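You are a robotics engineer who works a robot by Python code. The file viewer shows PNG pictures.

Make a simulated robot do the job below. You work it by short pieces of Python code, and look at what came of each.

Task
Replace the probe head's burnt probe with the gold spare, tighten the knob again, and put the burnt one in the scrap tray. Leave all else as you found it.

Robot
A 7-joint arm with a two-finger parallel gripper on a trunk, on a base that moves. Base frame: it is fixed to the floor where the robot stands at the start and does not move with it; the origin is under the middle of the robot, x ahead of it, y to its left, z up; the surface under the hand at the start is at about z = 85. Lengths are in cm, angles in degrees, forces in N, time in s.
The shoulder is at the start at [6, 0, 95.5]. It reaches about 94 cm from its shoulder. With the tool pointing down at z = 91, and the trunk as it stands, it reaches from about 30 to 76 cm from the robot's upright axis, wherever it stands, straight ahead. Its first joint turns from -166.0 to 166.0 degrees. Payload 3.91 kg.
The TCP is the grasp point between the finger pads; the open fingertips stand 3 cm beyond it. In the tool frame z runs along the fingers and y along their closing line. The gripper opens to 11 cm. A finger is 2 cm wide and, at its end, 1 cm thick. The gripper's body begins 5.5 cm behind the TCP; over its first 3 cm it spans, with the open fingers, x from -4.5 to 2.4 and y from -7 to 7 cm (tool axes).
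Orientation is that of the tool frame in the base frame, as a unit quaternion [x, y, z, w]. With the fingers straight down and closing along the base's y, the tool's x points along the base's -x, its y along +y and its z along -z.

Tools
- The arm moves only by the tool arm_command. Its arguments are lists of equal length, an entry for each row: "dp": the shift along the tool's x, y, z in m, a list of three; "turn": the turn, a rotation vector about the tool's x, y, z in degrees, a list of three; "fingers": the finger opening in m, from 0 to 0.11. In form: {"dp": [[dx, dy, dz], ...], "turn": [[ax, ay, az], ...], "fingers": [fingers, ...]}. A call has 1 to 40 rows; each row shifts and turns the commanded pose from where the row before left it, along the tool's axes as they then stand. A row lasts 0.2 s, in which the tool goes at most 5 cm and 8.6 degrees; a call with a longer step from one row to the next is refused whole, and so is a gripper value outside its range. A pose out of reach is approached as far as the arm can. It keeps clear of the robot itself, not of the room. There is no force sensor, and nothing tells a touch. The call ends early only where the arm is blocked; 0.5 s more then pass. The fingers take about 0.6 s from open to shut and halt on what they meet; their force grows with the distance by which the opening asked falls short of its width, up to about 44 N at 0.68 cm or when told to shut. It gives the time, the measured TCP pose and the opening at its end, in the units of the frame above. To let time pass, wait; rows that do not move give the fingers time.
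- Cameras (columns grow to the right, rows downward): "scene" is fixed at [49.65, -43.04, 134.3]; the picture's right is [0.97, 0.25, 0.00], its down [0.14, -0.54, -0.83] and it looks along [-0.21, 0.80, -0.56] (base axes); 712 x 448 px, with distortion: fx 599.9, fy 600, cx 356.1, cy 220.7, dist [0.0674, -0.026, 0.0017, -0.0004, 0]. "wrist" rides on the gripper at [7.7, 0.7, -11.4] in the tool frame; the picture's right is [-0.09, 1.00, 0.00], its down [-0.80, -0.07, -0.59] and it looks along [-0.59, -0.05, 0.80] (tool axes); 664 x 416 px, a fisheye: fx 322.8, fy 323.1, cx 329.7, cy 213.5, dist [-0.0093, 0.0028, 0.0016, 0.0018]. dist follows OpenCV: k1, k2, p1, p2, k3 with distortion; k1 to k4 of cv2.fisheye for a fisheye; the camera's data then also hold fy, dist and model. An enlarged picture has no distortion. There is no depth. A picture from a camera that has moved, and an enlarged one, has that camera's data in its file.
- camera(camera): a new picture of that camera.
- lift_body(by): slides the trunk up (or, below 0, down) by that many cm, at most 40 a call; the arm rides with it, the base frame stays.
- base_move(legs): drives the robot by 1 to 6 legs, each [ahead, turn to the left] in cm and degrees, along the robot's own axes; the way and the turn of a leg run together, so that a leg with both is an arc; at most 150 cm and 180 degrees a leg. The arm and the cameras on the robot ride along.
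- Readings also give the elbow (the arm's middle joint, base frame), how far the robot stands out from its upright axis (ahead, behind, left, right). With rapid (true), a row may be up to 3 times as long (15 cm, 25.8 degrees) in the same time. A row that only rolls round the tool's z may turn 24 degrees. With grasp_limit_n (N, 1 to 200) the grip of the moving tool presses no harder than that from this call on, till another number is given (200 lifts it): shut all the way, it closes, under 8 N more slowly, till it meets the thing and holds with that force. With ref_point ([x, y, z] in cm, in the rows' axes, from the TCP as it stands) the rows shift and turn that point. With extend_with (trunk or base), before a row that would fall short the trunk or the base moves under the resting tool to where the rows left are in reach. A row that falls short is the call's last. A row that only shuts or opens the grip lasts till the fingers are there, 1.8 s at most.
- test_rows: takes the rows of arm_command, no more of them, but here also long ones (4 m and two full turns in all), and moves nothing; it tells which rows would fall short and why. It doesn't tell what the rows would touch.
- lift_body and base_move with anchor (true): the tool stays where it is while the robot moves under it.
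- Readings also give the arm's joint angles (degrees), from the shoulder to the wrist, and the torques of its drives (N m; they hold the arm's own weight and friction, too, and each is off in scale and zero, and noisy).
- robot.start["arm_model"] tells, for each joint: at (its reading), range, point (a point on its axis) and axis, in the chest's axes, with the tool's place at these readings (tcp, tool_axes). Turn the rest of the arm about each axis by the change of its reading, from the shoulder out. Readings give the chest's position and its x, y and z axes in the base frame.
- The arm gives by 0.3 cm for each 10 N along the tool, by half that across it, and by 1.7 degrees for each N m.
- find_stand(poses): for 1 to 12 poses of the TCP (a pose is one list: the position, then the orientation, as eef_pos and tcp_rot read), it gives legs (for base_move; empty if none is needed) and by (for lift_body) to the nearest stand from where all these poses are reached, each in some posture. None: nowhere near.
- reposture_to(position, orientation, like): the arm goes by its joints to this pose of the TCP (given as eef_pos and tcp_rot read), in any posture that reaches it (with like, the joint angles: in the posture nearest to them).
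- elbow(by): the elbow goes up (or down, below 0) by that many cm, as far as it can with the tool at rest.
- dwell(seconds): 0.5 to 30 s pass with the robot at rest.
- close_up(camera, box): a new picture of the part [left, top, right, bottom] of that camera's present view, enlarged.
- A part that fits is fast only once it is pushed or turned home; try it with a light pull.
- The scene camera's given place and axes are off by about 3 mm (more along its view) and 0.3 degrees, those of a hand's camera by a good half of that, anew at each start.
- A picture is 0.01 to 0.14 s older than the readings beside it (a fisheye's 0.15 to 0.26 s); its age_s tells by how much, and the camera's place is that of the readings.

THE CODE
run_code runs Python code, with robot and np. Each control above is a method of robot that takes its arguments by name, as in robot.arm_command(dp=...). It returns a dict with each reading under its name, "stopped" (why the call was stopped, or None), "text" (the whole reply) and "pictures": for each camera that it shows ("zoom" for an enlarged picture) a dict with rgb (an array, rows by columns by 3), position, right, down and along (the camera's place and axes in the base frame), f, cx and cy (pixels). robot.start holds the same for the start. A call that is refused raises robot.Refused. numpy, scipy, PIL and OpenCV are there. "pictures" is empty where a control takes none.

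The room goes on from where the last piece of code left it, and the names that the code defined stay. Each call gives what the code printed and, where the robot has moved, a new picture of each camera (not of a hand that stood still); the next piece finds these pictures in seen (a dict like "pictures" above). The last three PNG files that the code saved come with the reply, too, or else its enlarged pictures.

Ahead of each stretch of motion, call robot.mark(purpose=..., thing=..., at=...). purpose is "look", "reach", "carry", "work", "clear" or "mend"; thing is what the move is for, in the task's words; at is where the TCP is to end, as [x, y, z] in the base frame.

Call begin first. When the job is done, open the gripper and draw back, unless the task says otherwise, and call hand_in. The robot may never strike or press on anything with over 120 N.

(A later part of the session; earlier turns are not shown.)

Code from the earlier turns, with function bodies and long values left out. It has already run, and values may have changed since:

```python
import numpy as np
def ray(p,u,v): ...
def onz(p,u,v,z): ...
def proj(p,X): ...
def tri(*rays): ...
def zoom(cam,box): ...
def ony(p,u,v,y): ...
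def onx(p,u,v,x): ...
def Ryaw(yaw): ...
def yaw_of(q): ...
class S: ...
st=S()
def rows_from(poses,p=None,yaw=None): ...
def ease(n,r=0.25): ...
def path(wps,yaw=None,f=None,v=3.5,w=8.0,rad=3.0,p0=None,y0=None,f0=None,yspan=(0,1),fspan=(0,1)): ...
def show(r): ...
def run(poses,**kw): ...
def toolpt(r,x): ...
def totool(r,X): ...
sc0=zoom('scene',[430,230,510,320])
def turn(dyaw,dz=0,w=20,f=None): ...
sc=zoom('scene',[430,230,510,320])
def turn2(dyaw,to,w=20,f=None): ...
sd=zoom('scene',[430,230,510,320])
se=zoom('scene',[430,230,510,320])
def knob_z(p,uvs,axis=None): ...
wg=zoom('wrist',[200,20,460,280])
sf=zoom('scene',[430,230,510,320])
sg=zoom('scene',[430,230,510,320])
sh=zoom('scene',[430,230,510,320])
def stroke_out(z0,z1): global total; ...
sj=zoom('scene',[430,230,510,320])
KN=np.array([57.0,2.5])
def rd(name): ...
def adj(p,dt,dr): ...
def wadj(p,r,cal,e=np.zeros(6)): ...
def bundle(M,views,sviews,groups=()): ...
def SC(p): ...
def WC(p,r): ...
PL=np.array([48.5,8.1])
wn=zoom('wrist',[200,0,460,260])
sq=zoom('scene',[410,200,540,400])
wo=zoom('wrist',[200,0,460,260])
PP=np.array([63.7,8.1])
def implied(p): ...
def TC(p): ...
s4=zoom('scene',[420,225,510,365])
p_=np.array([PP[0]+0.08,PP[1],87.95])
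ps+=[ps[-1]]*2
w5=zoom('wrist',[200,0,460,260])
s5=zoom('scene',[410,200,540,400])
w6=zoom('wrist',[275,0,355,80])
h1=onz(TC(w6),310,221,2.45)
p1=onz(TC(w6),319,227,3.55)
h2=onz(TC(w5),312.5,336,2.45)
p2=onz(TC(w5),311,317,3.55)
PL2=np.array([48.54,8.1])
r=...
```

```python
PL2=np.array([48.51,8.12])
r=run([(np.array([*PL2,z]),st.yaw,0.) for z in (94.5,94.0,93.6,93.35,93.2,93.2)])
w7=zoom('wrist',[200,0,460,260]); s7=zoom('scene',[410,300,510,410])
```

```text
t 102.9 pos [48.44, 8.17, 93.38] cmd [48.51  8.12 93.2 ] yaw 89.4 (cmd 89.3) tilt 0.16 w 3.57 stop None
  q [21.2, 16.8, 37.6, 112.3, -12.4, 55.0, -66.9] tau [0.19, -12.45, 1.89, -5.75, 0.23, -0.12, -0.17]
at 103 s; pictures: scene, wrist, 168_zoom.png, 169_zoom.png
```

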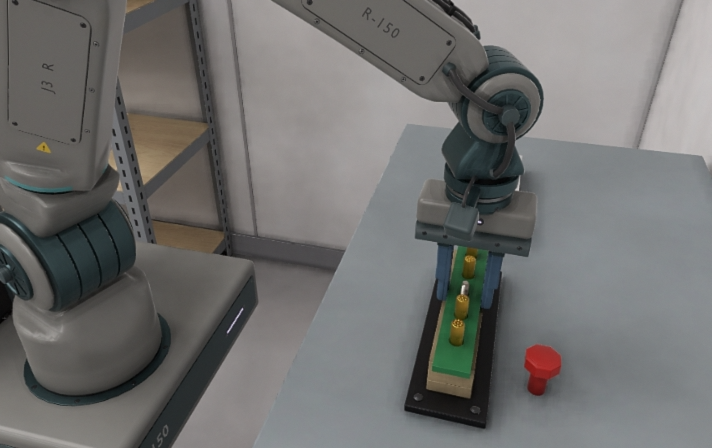

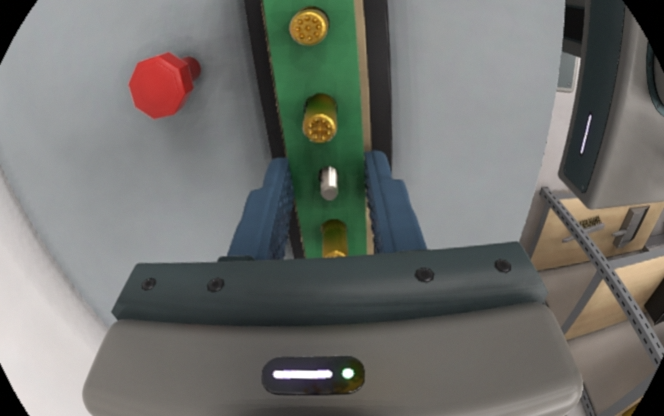

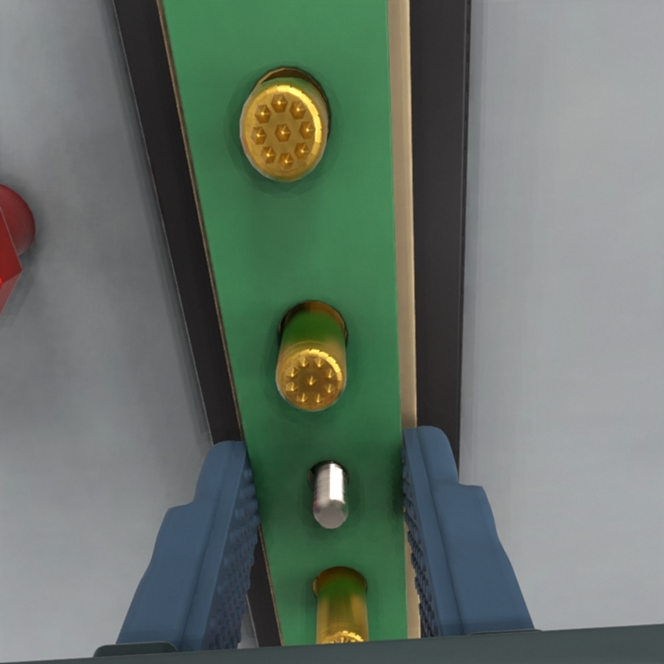

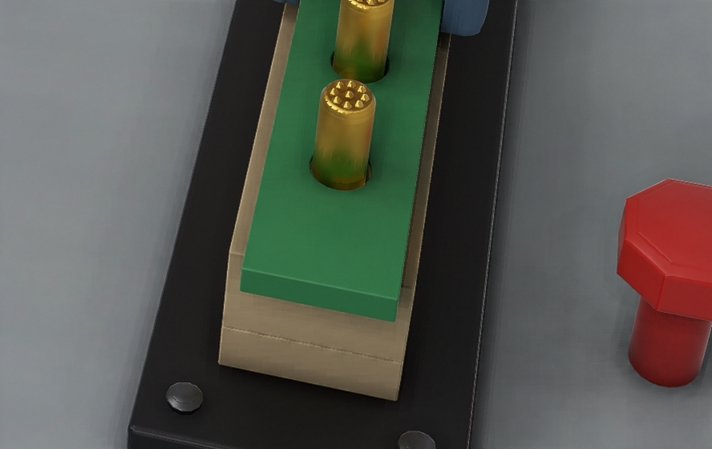

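```python
robot.mark(purpose='clear',thing='retaining plate',at=[*PL2,98])
r=run([(np.array([*PL2,93.33]),st.yaw,5.2)])
robot.mark(purpose='reach',thing='knob',at=[*KN,91.2])
ps=path([[*PL2,99.5],[*KN,98.5],[*KN,91.2]],yaw=135,f=5.2,v=2.6,rad=3.0,yspan=(0.25,0.75)); ps+=[ps[-1]]*2
r=run(ps)
w8=zoom('wrist',[260,110,400,250]); s8=zoom('scene',[505,325,585,405])
```

```text
t 103.5 pos [48.43, 8.18, 93.36] cmd [48.51  8.12 93.33] yaw 89.4 (cmd 89.3) tilt 0.16 w 5.13 stop None
  q [21.2, 16.8, 37.6, 112.4, -12.4, 55.0, -66.9] tau [-0.25, -13.97, 1.75, -6.68, 0.03, 0.0, -0.07]
t 107.0 pos [56.87, 2.64, 91.31] cmd [57.   2.5 91.2] yaw 135.0 (cmd 135.0) tilt 0.23 w 5.13 stop None
  q [26.7, 30.8, 40.2, 98.3, -22.4, 59.4, -113.8] tau [-0.01, -18.55, 3.47, -6.61, 0.02, 0.02, -0.06]
at 107 s; pictures: scene, wrist, 173_zoom.png, 174_zoom.png
```

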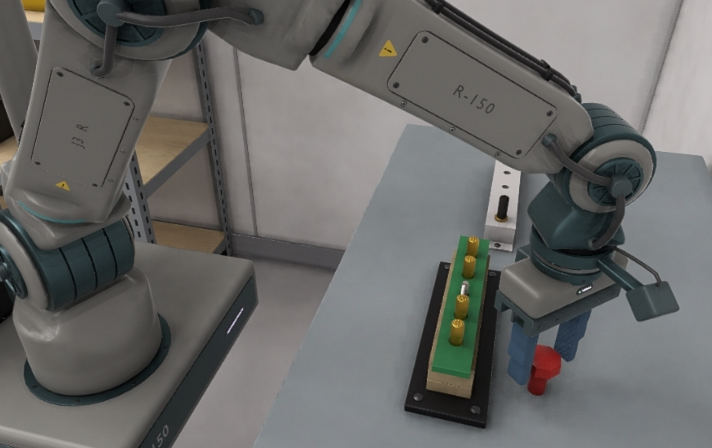

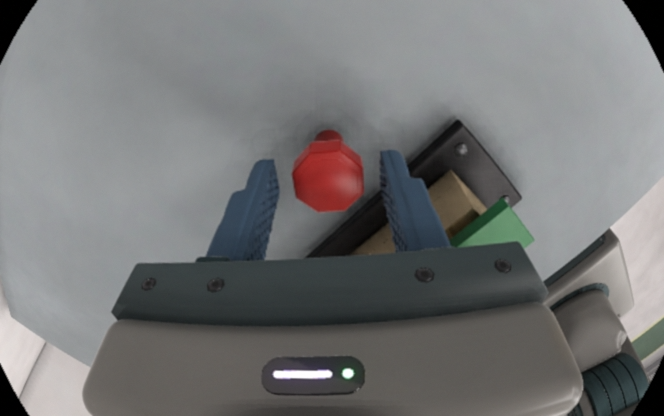

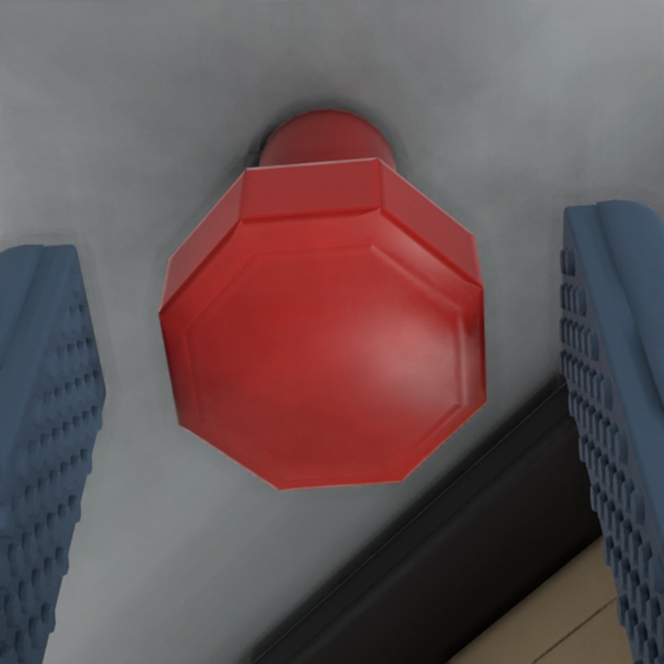

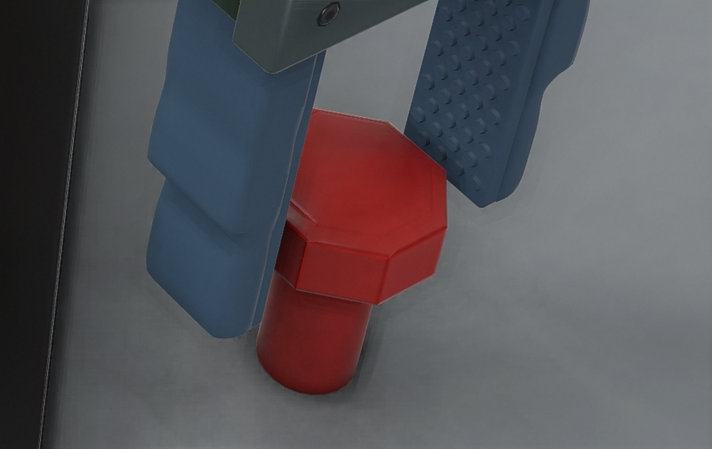

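```python
Wk=np.array([onz(TC(w8),*uv,1.45) for uv in [(239,221),(381,208),(484,288),(486,403),(401,482),(280,490),(179,423),(160,314)]]);print(Wk.mean(0),np.linalg.norm((Wk-Wk.mean(0))[:,:2],axis=1))
Wg=np.array([onz(TC(wg),*uv,1.4) for uv in [(288,383),(355,378),(401,415),(402,464),(363,501),(305,505),(257,472),(252,425)]]);print(Wg.mean(0))
dk=Ryaw(st.yaw).apply([*Wk.mean(0)[:2],0]); print(dk)
p_=st.p+dk*0.8
r=run([(p_,st.yaw,4.0),(p_,st.yaw,0.),(p_,st.yaw,0.)])
assert 3.3<r['gripper_width']<3.6
KS=np.array([48.42,8.1])
robot.mark(purpose='carry',thing='knob',at=[*KS,98.0])
ps=path([[*p_[:2],102.3],[*KS,102.3],[*KS,99.6]],yaw=180,v=2.6,rad=2.5,yspan=(0.1,0.8)); ps+=[ps[-1]]*2
r=run(ps)
w9=zoom('wrist',[280,90,380,220]); s9=zoom('scene',[430,230,510,320])
```

```text
[0.187 0.044 1.45 ] [1.754 1.76  1.767 1.755 1.758 1.747 1.75  1.748]
[0.139 0.016 1.4  ]
[ 0.101 -0.164  0.   ]
t 108.0 pos [56.92, 2.42, 91.4] cmd [57.081  2.369 91.2  ] yaw 135.0 (cmd 135.0) tilt 0.23 w 3.45 stop None
  q [26.8, 30.9, 40.1, 98.2, -22.5, 59.4, -113.9] tau [-0.67, -18.39, 3.56, -6.1, 0.0, -0.11, -0.03]
t 110.6 pos [48.27, 8.27, 99.82] cmd [48.42  8.1  99.6 ] yaw -179.9 (cmd 180.0) tilt 0.16 w 3.45 stop None
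  q [38.9, 16.3, 59.3, 106.8, -15.6, 65.6, -154.1] tau [-0.55, -10.87, 2.39, -6.97, -0.06, -0.11, -0.02]
at 111 s; pictures: scene, wrist, 178_zoom.png, 179_zoom.png
```

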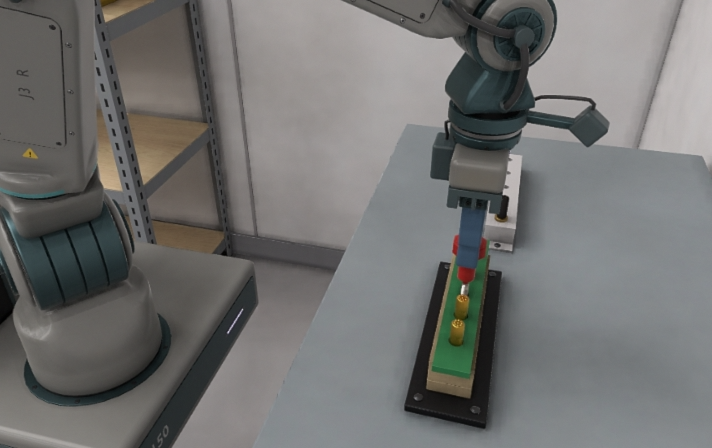

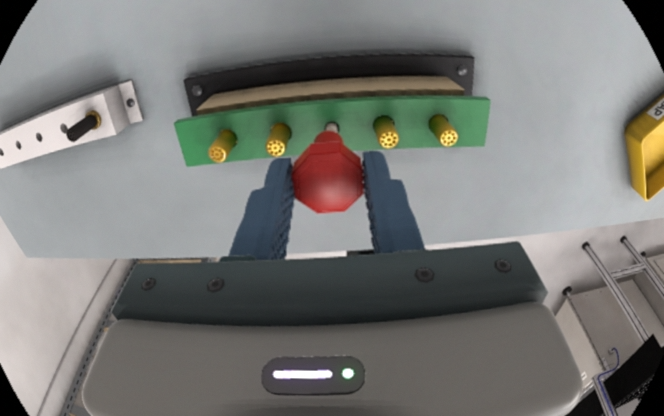

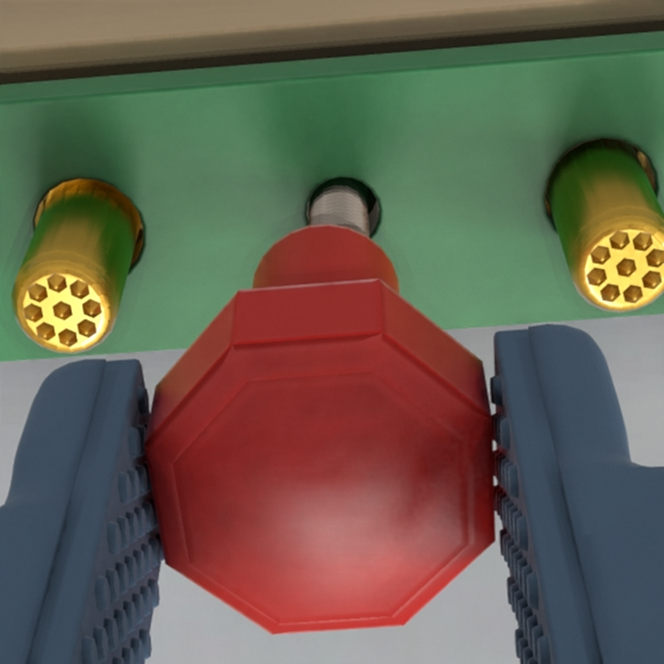

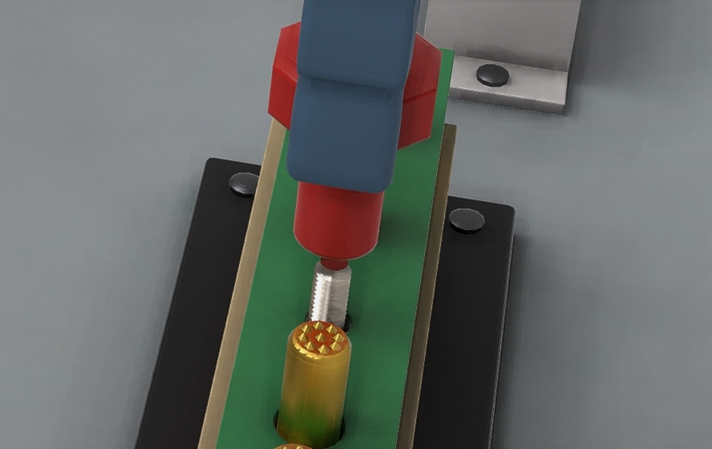

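```python
q=TC(w9); zt=99.72
print('knob stem',onz(q,326,226,6.25), onz(q,253,288,6.25),onz(q,399,283,6.25))
Wk=np.array([onz(q,*uv,1.45) for uv in [(232,345),(385,336),(492,416),(494,540),(404,625),(273,633),(163,564),(146,444)]]);print('knob top',Wk.mean(0))
print('stud base',onz(q,340,212,zt-90.95),'P3',onz(q,62,311,zt-93.5),'P2',onz(q,626,268,zt-93.5))
print('scene: knob stem',[ony(SC(s9),*uv,8.2) for uv in [(294,231),(380,238)]],'stud',[ony(SC(s9),*uv,8.1) for uv in [(313,280),(351,283)]])
print('ref on stud',[ony(SC(sh),*uv,8.1) for uv in [(287,300),(372,306)]])
print('front',ony(SC(s9),335,260,8.1-0.88),ony(SC(sj),328,316,8.1-0.88))
```

```text
knob stem [0.874 0.087 6.25 ] [ 0.174 -0.86   6.25 ] [0.086 0.899 6.25 ]
knob top [0.131 0.02  1.45 ]
stud base [0.049 0.189 8.77 ] P3 [ 0.091 -3.208  6.22 ] P2 [0.055 3.611 6.22 ]
scene: knob stem [array([47.324,  8.2  , 93.298]), array([49.134,  8.2  , 93.484])] stud [array([47.855,  8.1  , 92.124]), array([48.663,  8.1  , 92.214])]
ref on stud [array([47.356,  8.1  , 91.449]), array([49.17 ,  8.1  , 91.676])]
front [48.288  7.22  93.487] [48.295  7.22  91.936]
at 111 s; pictures: none, as the robot has not moved
```

```python
KS=np.array([48.46,7.93])
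r=run([(np.array([*KS,z]),st.yaw,0.) for z in (99.35,99.1,98.8,98.45,98.1,97.8,97.6,97.6)])
w10=zoom('wrist',[280,90,380,220]); s10=zoom('scene',[430,230,510,320])
```

```text
t 112.3 pos [48.44, 7.98, 98.06] cmd [48.46  7.93 97.6 ] yaw 179.9 (cmd 180.0) tilt 0.00 w 3.45 stop None
  q [38.2, 17.8, 58.4, 108.4, -17.0, 63.1, -153.2] tau [0.45, -9.18, 1.2, -4.83, -0.42, -0.08, -0.05]
at 112 s; pictures: scene, wrist, 182_zoom.png, 183_zoom.png
```

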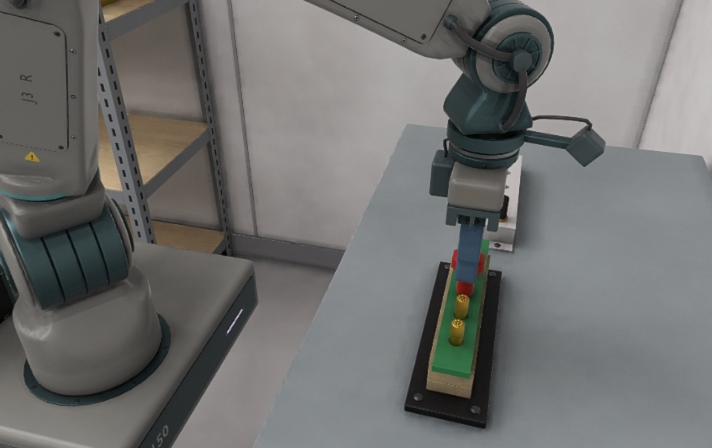

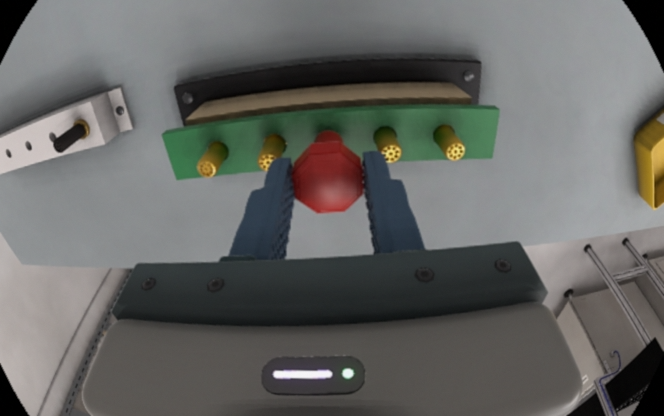

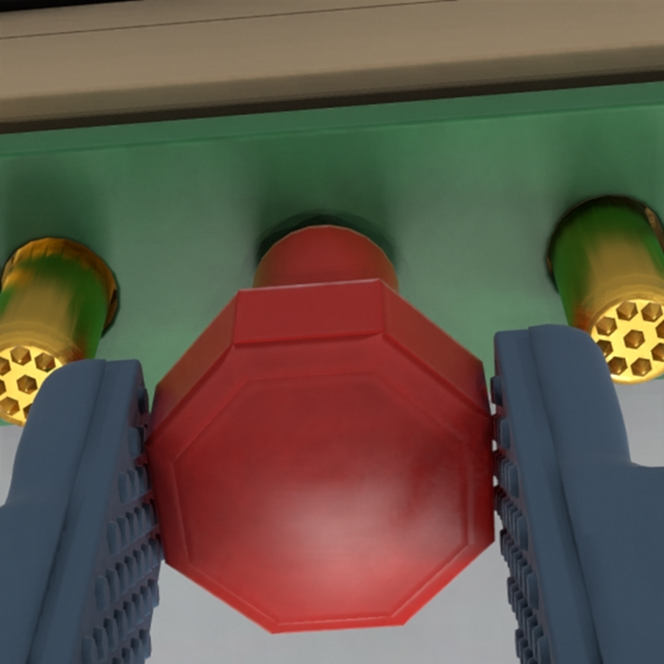

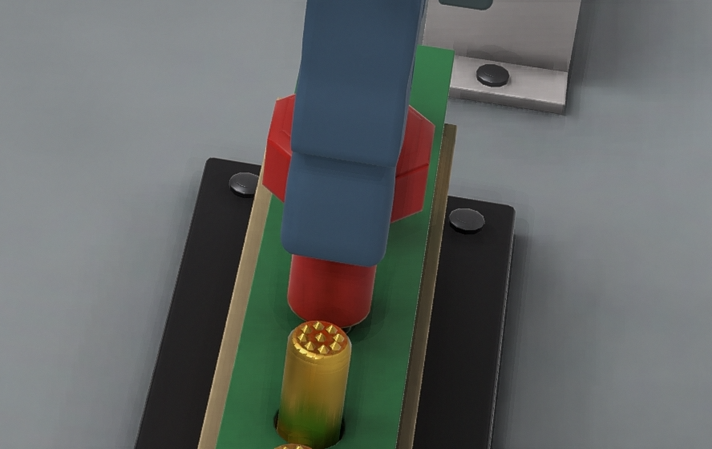

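```python
robot.mark(purpose='work',thing='knob',at=[48.42,8.03,97.55])
r=run(turn2(-315,[48.42,8.03,97.55],w=20,f=0.)); tin=315
s11=zoom('scene',[430,230,510,320])
```

```text
t 117.0 pos [48.38, 8.06, 97.91] cmd [48.42  8.03 97.55] yaw -135.0 (cmd -135.0) tilt 0.16 w 3.45 stop None
  q [-0.2, 10.9, 12.0, 108.5, -2.7, 60.9, 148.2] tau [-1.31, -11.85, 1.1, -5.44, 0.55, -0.24, -0.05]
at 117 s; pictures: scene, wrist, 186_zoom.png
```

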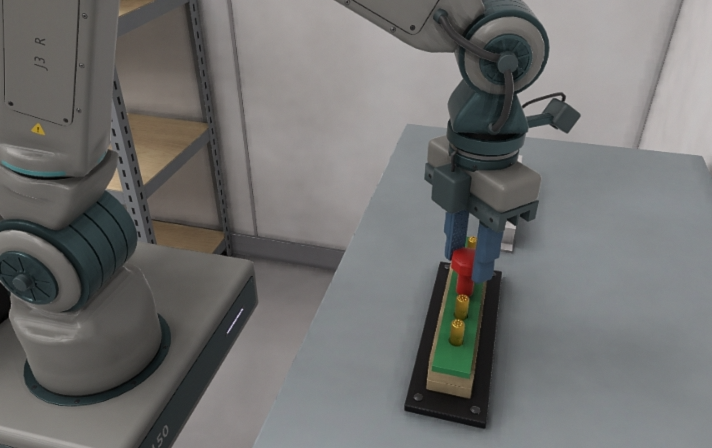

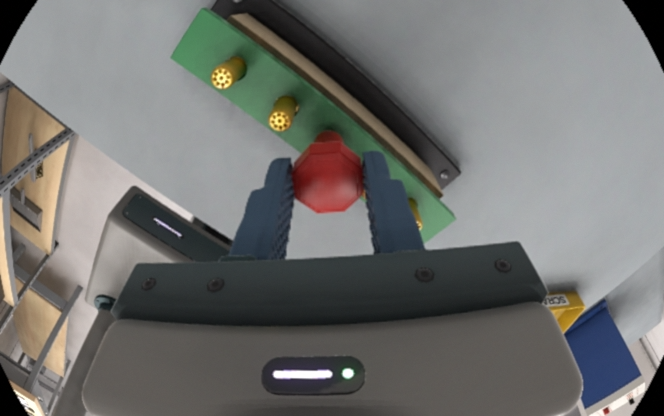

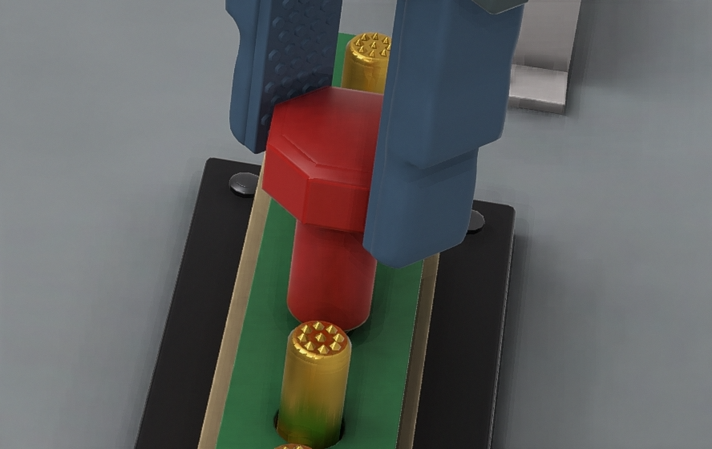

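```python
def regrip(z):
    r=run([(np.array([*st.p[:2],z+0.05]),st.yaw,4.8)])
    return run(turn2(315,[48.44,8.0,z],w=23,f=4.8))
def stroke_in(z,ang=315,w=22):
    global tin
    r=run([(st.p.copy(),st.yaw,0.)]+turn2(-ang,[48.42,8.03,z],w=w,f=0.)); tin+=ang
    return r
robot.mark(purpose='work',thing='knob',at=[48.42,8.03,97.35])
regrip(97.65); r=stroke_in(97.5)
s12=zoom('scene',[430,230,510,320])
regrip(97.55); r=stroke_in(97.4)
s13=zoom('scene',[430,230,510,320])
```

```text
t 117.5 pos [48.34, 8.11, 97.71] cmd [48.42  8.03 97.7 ] yaw -135.0 (cmd -135.0) tilt 0.16 w 4.83 stop None
  q [-0.2, 10.9, 12.0, 108.7, -2.7, 60.8, 148.2] tau [-0.36, -14.33, 0.51, -6.78, 0.1, -0.12, -0.05]
t 121.6 pos [48.38, 8.09, 97.7] cmd [48.44  8.   97.65] yaw -179.7 (cmd 180.0) tilt 0.26 w 4.83 stop None
  q [37.4, 17.5, 57.4, 108.6, -16.7, 62.9, -153.8] tau [-0.02, -11.13, 2.86, -6.89, 0.02, -0.02, -0.07]
t 126.2 pos [48.29, 8.03, 97.64] cmd [48.42  8.03 97.5 ] yaw -135.0 (cmd -135.0) tilt 0.26 w 3.42 stop None
  q [-0.9, 10.8, 11.3, 108.9, -2.7, 60.4, 148.3] tau [-0.03, -13.64, 0.6, -7.06, 0.12, -0.05, -0.05]
t 126.9 pos [48.37, 7.96, 97.67] cmd [48.42  8.03 97.6 ] yaw -135.0 (cmd -135.0) tilt 0.26 w 4.85 stop None
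  q [-0.6, 10.7, 11.3, 108.8, -2.1, 60.5, 147.7] tau [-0.04, -13.48, 0.45, -7.24, 0.11, 0.03, -0.11]
t 131.0 pos [48.19, 8.21, 97.7] cmd [48.44  8.   97.55] yaw -179.9 (cmd 180.0) tilt 0.34 w 4.85 stop None
  q [36.4, 17.0, 56.3, 108.8, -16.2, 62.7, -153.8] tau [-0.76, -11.86, 2.26, -6.78, 0.1, -0.08, -0.02]
t 135.6 pos [48.28, 8.12, 97.56] cmd [48.42  8.03 97.4 ] yaw -135.3 (cmd -135.0) tilt 0.23 w 3.43 stop None
  q [-0.9, 10.9, 11.1, 108.9, -2.5, 60.7, 148.5] tau [-1.62, -14.03, 1.46, -6.83, 0.54, -0.07, 0.0]
at 136 s; pictures: scene, wrist, 191_zoom.png, 195_zoom.png
```

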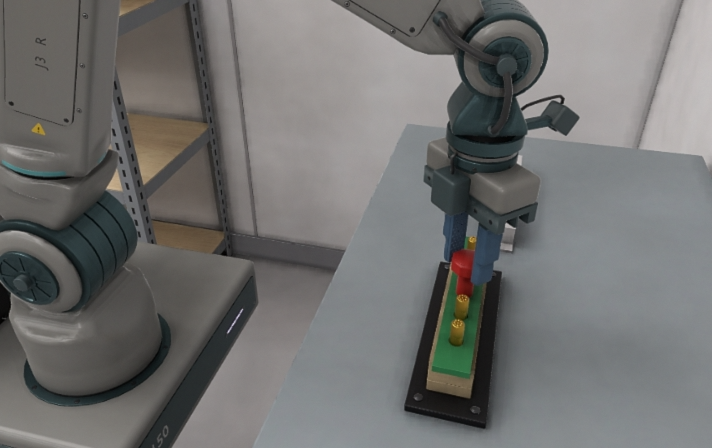

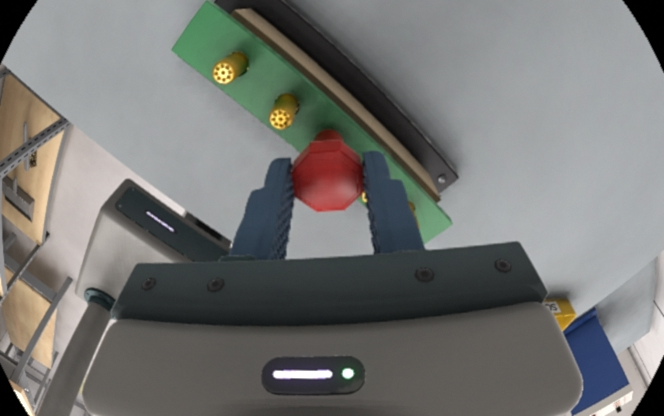

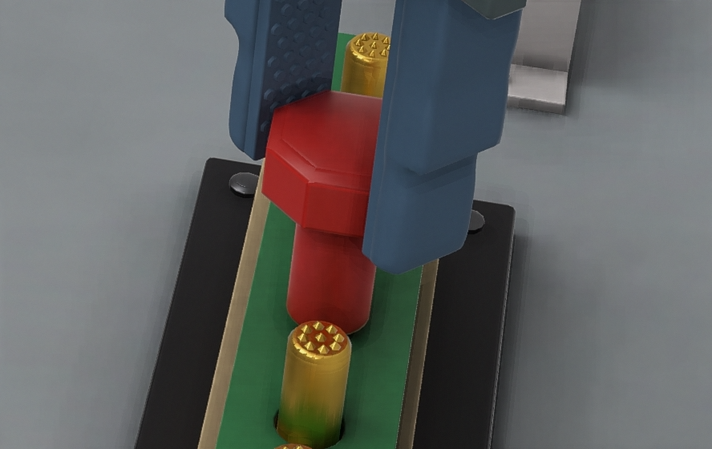

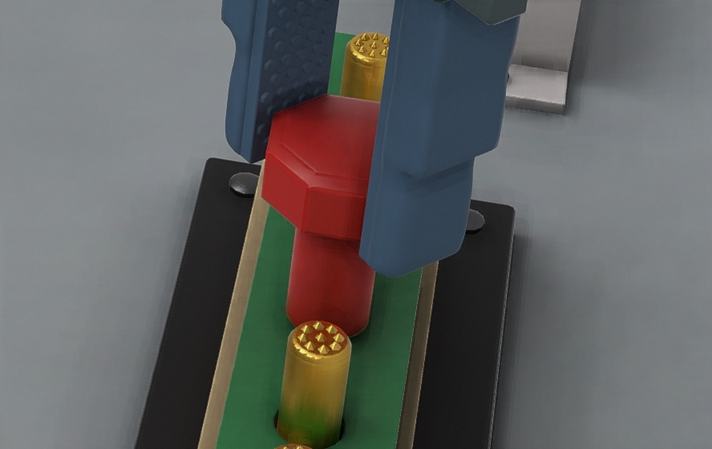

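```python
def redtop(p,cols):
    a=p['rgb'].astype(float); red=a[...,0]-a[...,1]
    out=[]
    for c_ in cols:
        col=red[60:140,c_]; lo=np.median(col[:8]); i=np.argmax(col>70)
        hi=np.median(col[i+3:i+8]); fr=np.clip((col[i-4:i+4]-col[i-5])/(hi-col[i-5]),0,1)
        out.append(60+i+4-fr.sum())
    return np.array(out)
cols=[322,326,330,334,338]
for n,p in dict(se=se,s11=s11,s12=s12,s13=s13).items(): print(n,redtop(p,cols))
```

```text
se [107.462 108.304 107.957 107.864 108.455]
s11 [102.158 103.562 106.421 106.333 107.438]
s12 [109.471 110.412 111.158 111.714 111.706]
s13 [112.467 114.688 118.294 117.706 118.059]
at 136 s; pictures: none, as the robot has not moved
```

```python
def edge(p,c0,c1,r0,r1):
    a=p['rgb'].astype(float); g=(a[...,0]-a[...,1])/(a[...,0]+a[...,1]+1)
    col=g[r0:r1,c0:c1].mean(1); hi=np.median(col[:4]); lo=np.median(col[-4:])
    return r0+np.clip((col-lo)/(hi-lo),0,1).sum()
P_=dict(sc0=sc0,sc=sc,sd=sd,se=se,sf=sf,sg=sg,sh=sh,s10=s10,s11=s11,s12=s12,s13=s13)
for n,p in P_.items(): print(n,'%.2f %.2f'%(edge(p,352,360,312,352),edge(p,278,286,190,228)))
```

```text
sc0 340.14 223.57
sc 338.21 222.98
sd 336.78 207.30
se 336.75 217.48
sf 333.22 203.82
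sg 329.71 201.36
sh 326.25 200.39
s10 324.61 199.96
s11 327.80 206.18
s12 331.59 210.56
s13 334.57 215.09
at 136 s; pictures: none, as the robot has not moved
```

```python
regrip(97.42); r=stroke_in(97.3)
s14=zoom('scene',[430,230,510,320]); print('%.2f'%edge(s14,352,360,312,352))
if abs(r['joint torques'][6])<0.3:
    regrip(97.32)
    r=run([(st.p.copy(),st.yaw,0.)]+turn2(-135,[48.43,8.02,97.25],w=18,f=0.)); tin+=135
    s15=zoom('scene',[430,230,510,320]); print('%.2f'%edge(s15,352,360,312,352),tin)
```

```text
t 136.2 pos [48.24, 8.11, 97.76] cmd [48.42  8.03 97.47] yaw -134.8 (cmd -135.0) tilt 0.26 w 4.8 stop None
  q [-1.0, 10.9, 11.3, 108.9, -2.5, 60.6, 148.2] tau [0.05, -13.66, 0.74, -7.01, 0.0, -0.02, -0.1]
t 140.3 pos [48.24, 8.21, 97.58] cmd [48.44  8.   97.42] yaw -179.9 (cmd 180.0) tilt 0.00 w 4.8 stop None
  q [36.0, 16.9, 55.5, 109.0, -15.8, 62.1, -154.3] tau [-0.44, -11.83, 2.28, -6.78, 0.12, -0.1, -0.02]
t 144.9 pos [48.34, 7.97, 97.58] cmd [48.42  8.03 97.3 ] yaw -135.3 (cmd -135.0) tilt 0.16 w 3.43 stop None
  q [-2.4, 10.8, 9.6, 109.1, -2.2, 60.2, 148.2] tau [-1.67, -14.0, 1.43, -6.76, 0.54, 0.04, 0.01]
338.14
t 145.6 pos [48.24, 8.04, 97.68] cmd [48.42  8.03 97.37] yaw -135.0 (cmd -135.0) tilt 0.16 w 4.82 stop None
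  q [-2.3, 10.8, 9.7, 109.1, -2.2, 60.3, 147.8] tau [0.05, -14.08, 0.55, -7.29, 0.12, 0.02, -0.09]
t 149.6 pos [48.31, 8.04, 97.59] cmd [48.44  8.   97.32] yaw -179.9 (cmd 180.0) tilt 0.26 w 4.82 stop None
  q [34.7, 16.6, 53.9, 108.8, -15.4, 62.3, -154.6] tau [-0.76, -12.04, 2.22, -6.64, 0.11, -0.09, -0.04]
t 152.5 pos [48.35, 8.04, 97.54] cmd [48.43  8.02 97.25] yaw 44.8 (cmd 45.0) tilt 0.34 w 3.42 stop None
  q [15.2, 12.2, 29.5, 108.9, -6.6, 60.7, -27.7] tau [-0.57, -13.68, 1.01, -5.88, 0.15, 0.54, -0.04]
339.41 1395
at 152 s; pictures: scene, wrist, 200_zoom.png, 204_zoom.png
```

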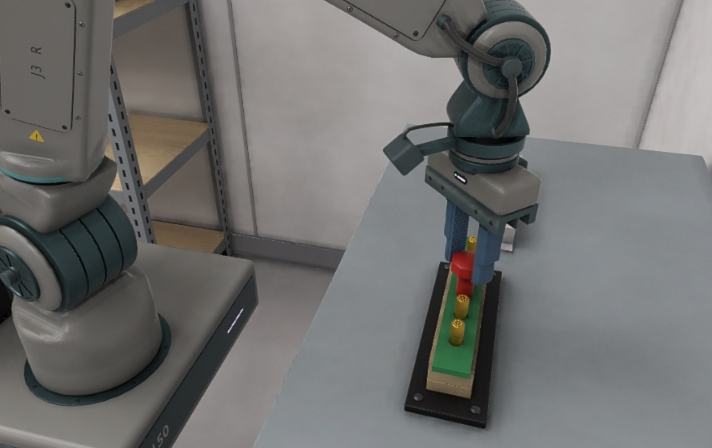

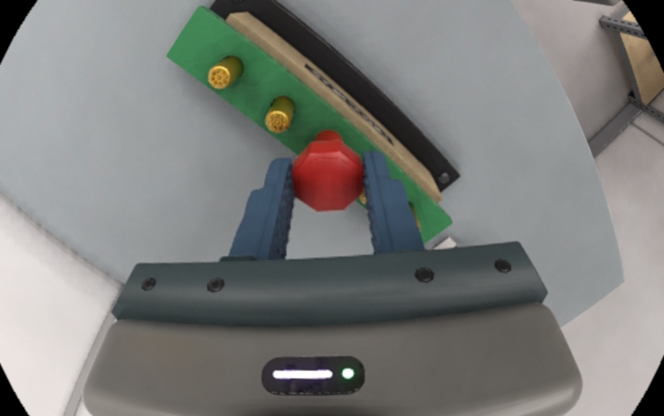

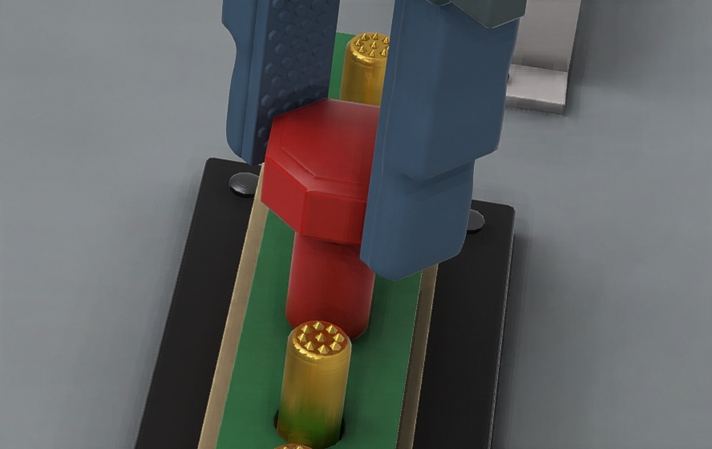

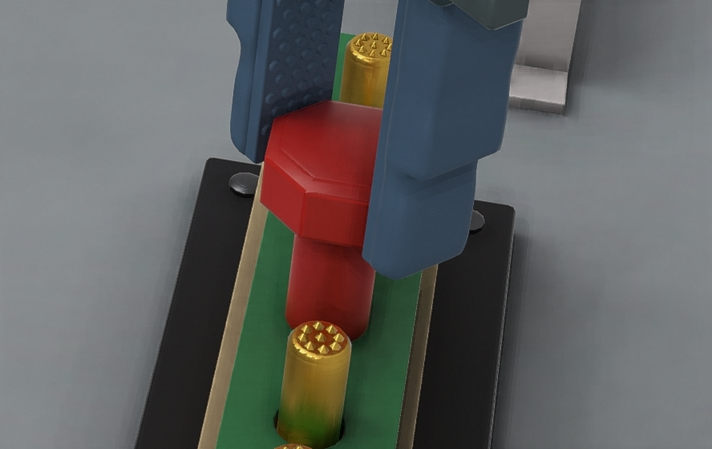

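```python
def step_in(a):
    global tin
    n=max(1,int(np.ceil(a/8)))
    r=run([(st.p.copy(),st.yaw-a*(i+1)/n,0.) for i in range(n)]); tin+=a
    return r
for a in (24,16,16,16,16,16):
    r=step_in(a)
    if r['stopped'] or r['joint torques'][6]>0.2: break
s16=zoom('scene',[430,230,510,320]); print('%.2f'%edge(s16,352,360,312,352),tin)
```

```text
t 153.4 pos [48.4, 8.11, 97.52] cmd [48.43  8.02 97.25] yaw 20.6 (cmd 21.0) tilt 0.34 w 3.42 stop None
  q [12.2, 11.8, 26.0, 109.0, -5.6, 60.4, -4.7] tau [-0.55, -13.84, 0.77, -5.78, -0.06, 0.56, -0.07]
t 154.1 pos [48.4, 8.1, 97.51] cmd [48.43  8.02 97.25] yaw 4.9 (cmd 5.0) tilt 0.34 w 3.42 stop None
  q [10.3, 11.5, 23.8, 109.1, -5.1, 60.3, 10.6] tau [-0.25, -13.84, 0.89, -5.85, 0.32, 0.62, 0.0]
t 154.9 pos [48.39, 8.1, 97.51] cmd [48.43  8.02 97.25] yaw -10.8 (cmd -11.0) tilt 0.41 w 3.42 stop None
  q [8.4, 11.3, 21.6, 109.1, -4.6, 60.1, 25.8] tau [-0.73, -14.01, 0.68, -5.63, 0.43, 0.62, 0.05]
t 155.6 pos [48.39, 8.09, 97.51] cmd [48.43  8.02 97.25] yaw -26.7 (cmd -27.0) tilt 0.32 w 3.42 stop None
  q [6.5, 11.2, 19.5, 109.1, -4.1, 60.1, 41.5] tau [-0.45, -13.41, 0.92, -5.89, 0.43, 0.85, 0.28]
340.36 1467
at 156 s; pictures: scene, wrist, 210_zoom.png
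```

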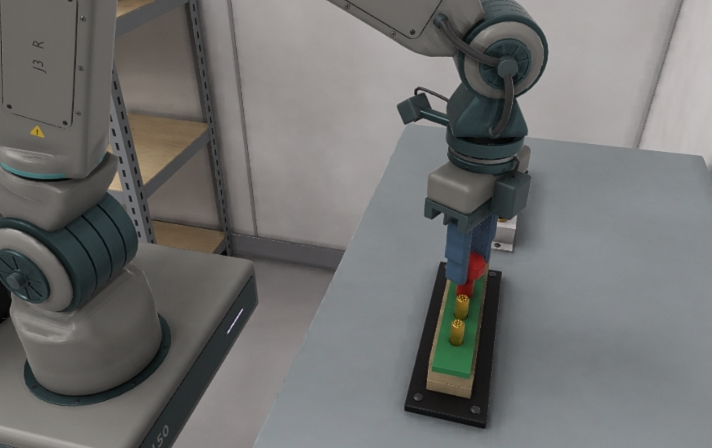

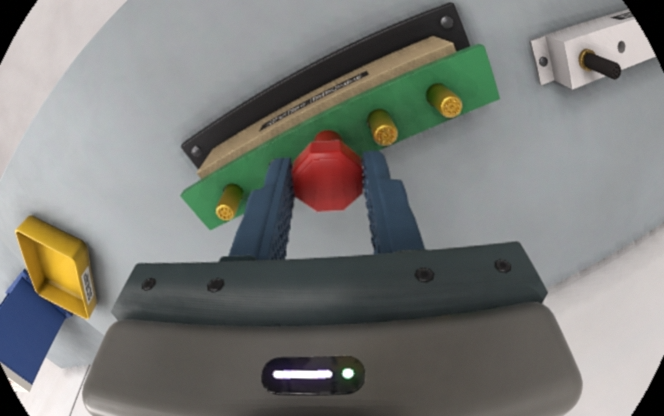

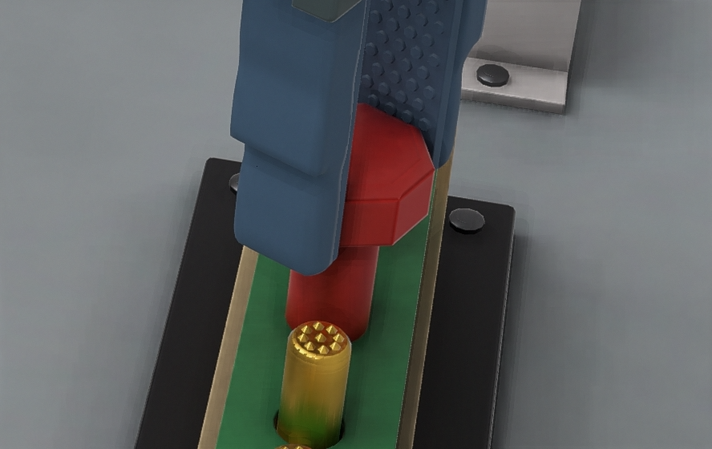

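```python
for a in (8,8,8):
    r=step_in(a)
    if r['stopped'] or r['joint torques'][6]>0.6: break
s17=zoom('scene',[430,230,510,320]); print('%.2f'%edge(s17,352,360,312,352),tin)
w17=zoom('wrist',[260,110,400,250])
```

```text
t 156.3 pos [48.39, 8.09, 97.5] cmd [48.43  8.02 97.25] yaw -34.6 (cmd -35.0) tilt 0.26 w 3.42 stop None
  q [5.6, 11.1, 18.4, 109.2, -3.9, 60.1, 49.1] tau [-0.79, -13.81, 0.94, -5.63, 0.79, 0.61, 0.32]
t 156.8 pos [48.38, 8.08, 97.5] cmd [48.43  8.02 97.25] yaw -42.5 (cmd -43.0) tilt 0.36 w 3.42 stop None
  q [4.6, 11.1, 17.4, 109.2, -3.7, 60.0, 56.6] tau [-0.93, -13.81, 1.37, -5.61, 1.02, 0.57, 0.23]
t 157.3 pos [48.38, 8.08, 97.5] cmd [48.43  8.02 97.25] yaw -50.1 (cmd -51.0) tilt 0.32 w 3.42 stop None
  q [6.6, 11.1, 19.6, 109.1, -4.2, 60.1, 65.0] tau [-1.1, -13.44, 1.57, -5.95, 1.08, 0.71, 0.47]
340.45 1491
at 157 s; pictures: scene, wrist, 215_zoom.png, 216_zoom.png
```

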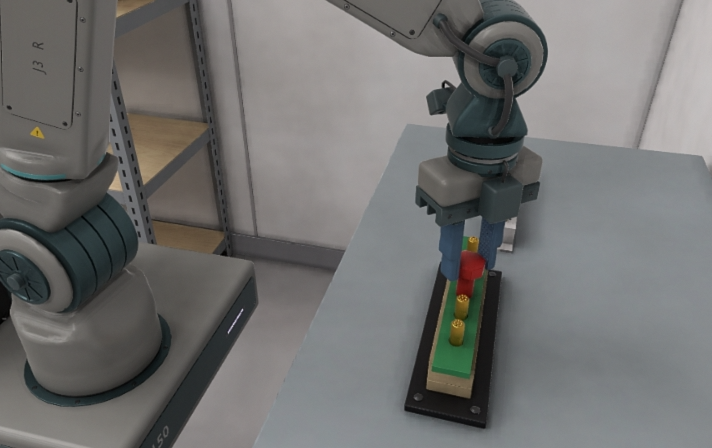

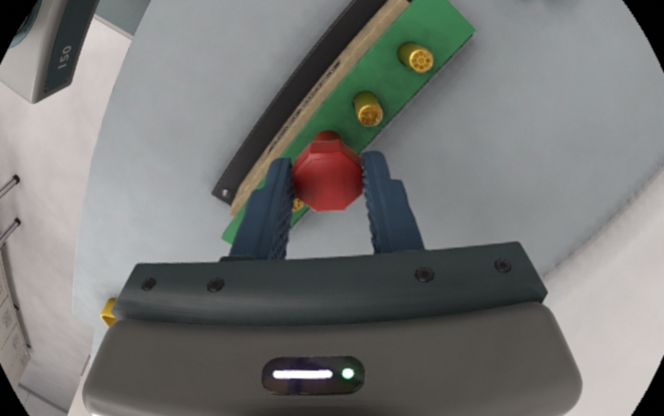

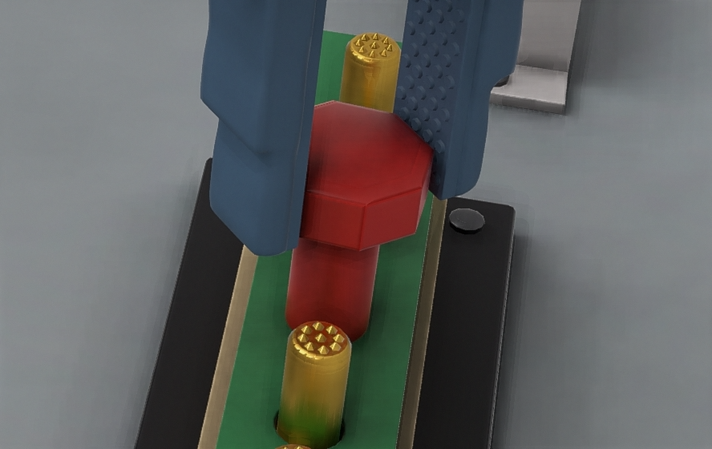

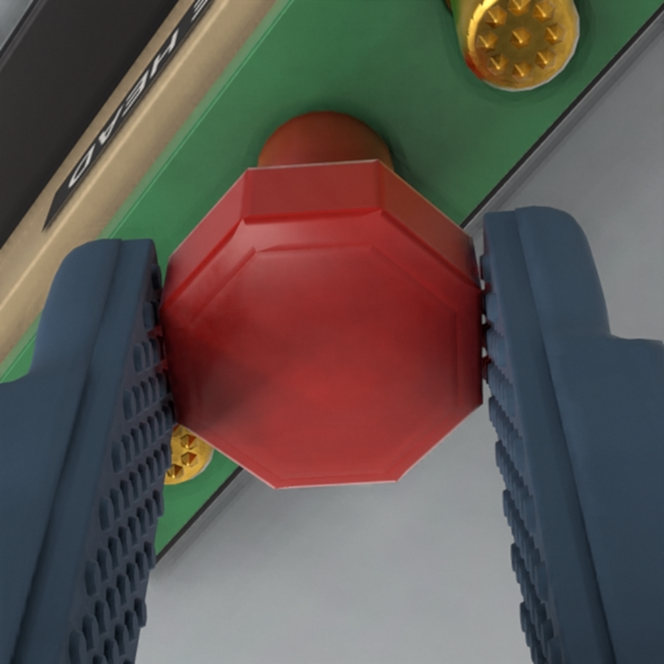

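```python
for a in (8,8,8):
    r=step_in(a)
    if r['stopped'] or r['joint torques'][6]>0.8 or r['gripper_width']>3.5: break
s18=zoom('scene',[430,230,510,320]); print('%.2f'%edge(s18,352,360,312,352),tin)
w18=zoom('wrist',[260,110,400,250])
```

```text
t 157.9 pos [48.38, 8.08, 97.5] cmd [48.43  8.02 97.25] yaw -58.0 (cmd -59.0) tilt 0.41 w 3.42 stop None
  q [5.6, 11.1, 18.5, 109.1, -4.1, 60.1, 72.8] tau [-0.96, -13.36, 0.85, -6.1, 0.83, 0.8, 0.52]
t 158.4 pos [48.37, 8.1, 97.5] cmd [48.43  8.02 97.25] yaw -65.8 (cmd -67.0) tilt 0.23 w 3.42 stop None
  q [4.6, 11.0, 17.5, 109.1, -4.0, 60.2, 80.3] tau [-1.16, -12.96, 0.96, -6.31, 1.01, 0.71, 0.68]
t 158.9 pos [48.34, 8.15, 97.37] cmd [48.43  8.02 97.25] yaw -73.9 (cmd -75.0) tilt 0.34 w 3.44 stop None
  q [3.6, 10.9, 16.4, 109.1, -3.8, 60.2, 88.2] tau [0.29, -13.81, -0.59, -5.56, 0.44, 0.53, 0.57]
340.48 1515
at 159 s; pictures: scene, wrist, 221_zoom.png, 222_zoom.png
```

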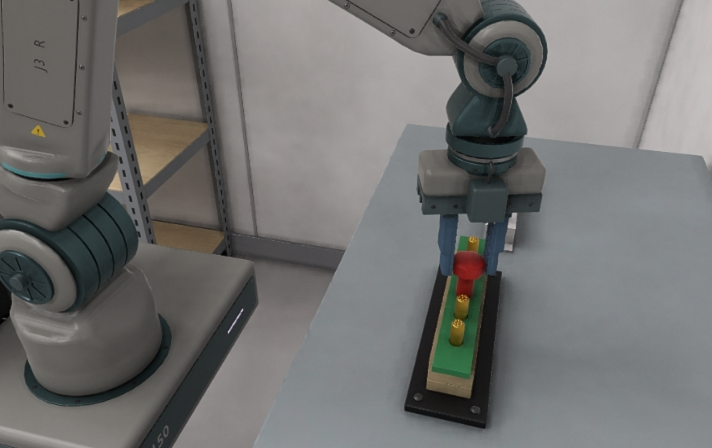

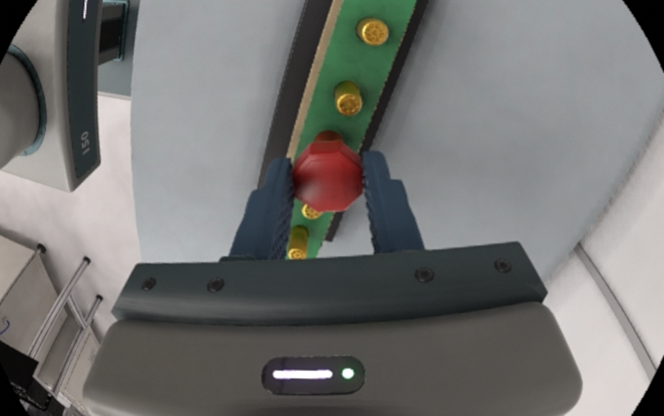

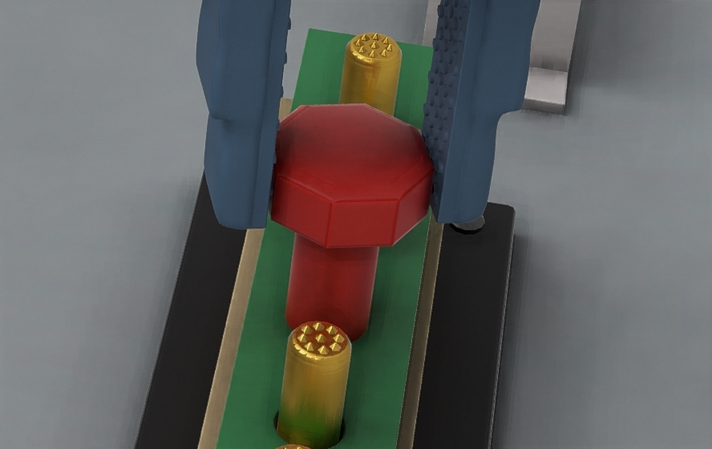

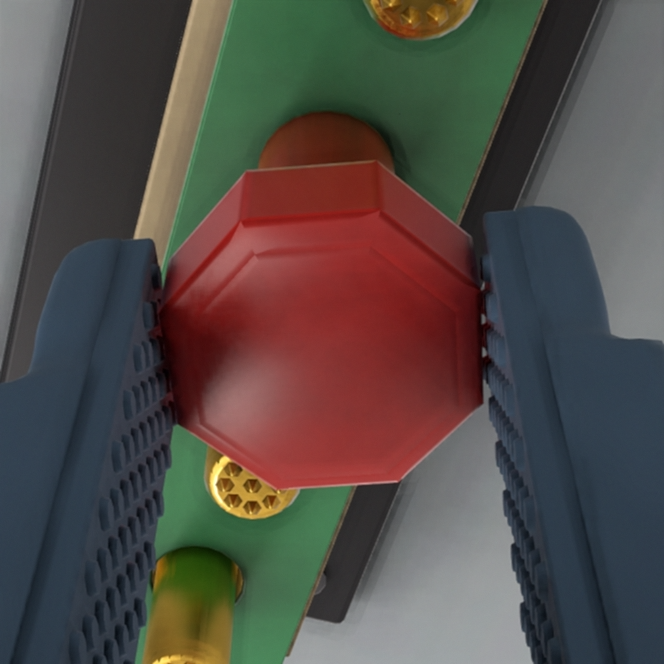

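```python
robot.mark(purpose='clear',thing='knob',at=[48.43,8.02,101])
r=run([(st.p+np.array([0,0,0.1]),st.yaw+1,5.2)])
RP=np.array([51.54,29.0])
robot.mark(purpose='reach',thing='burnt probe',at=[*RP,92.2])
ps=path([[48.43,8.02,101.8],[*RP,100.5],[*RP,95.4]],yaw=-90,f=3.0,v=3.2,rad=2.8,yspan=(0.2,0.8),fspan=(0.25,0.7)); ps+=[ps[-1]]*2
print(robot.test_rows(**rows_from(ps))['text'])
r=run(ps)
w19=zoom('wrist',[280,100,380,200]); s19=zoom('scene',[410,225,520,365]); s20=zoom('scene',[470,160,540,250])
```

```text
t 159.6 pos [48.14, 8.03, 97.75] cmd [48.43  8.02 97.35] yaw -74.1 (cmd -74.0) tilt 0.26 w 5.23 stop None
  q [3.7, 10.9, 16.4, 109.0, -3.6, 60.4, 88.2] tau [-0.48, -13.26, 0.72, -7.32, 0.11, -0.02, -0.01]
every row is in reach
t 162.5 pos [51.35, 29.0, 95.63] cmd [51.54 29.   95.4 ] yaw -89.8 (cmd -90.0) tilt 0.23 w 3.05 stop None
  q [-18.4, 28.1, 20.2, 88.1, -10.4, 65.8, 130.4] tau [-0.51, -19.24, 1.8, -7.19, 0.06, -0.1, -0.04]
at 163 s; pictures: scene, wrist, 227_zoom.png, 228_zoom.png, 229_zoom.png
```

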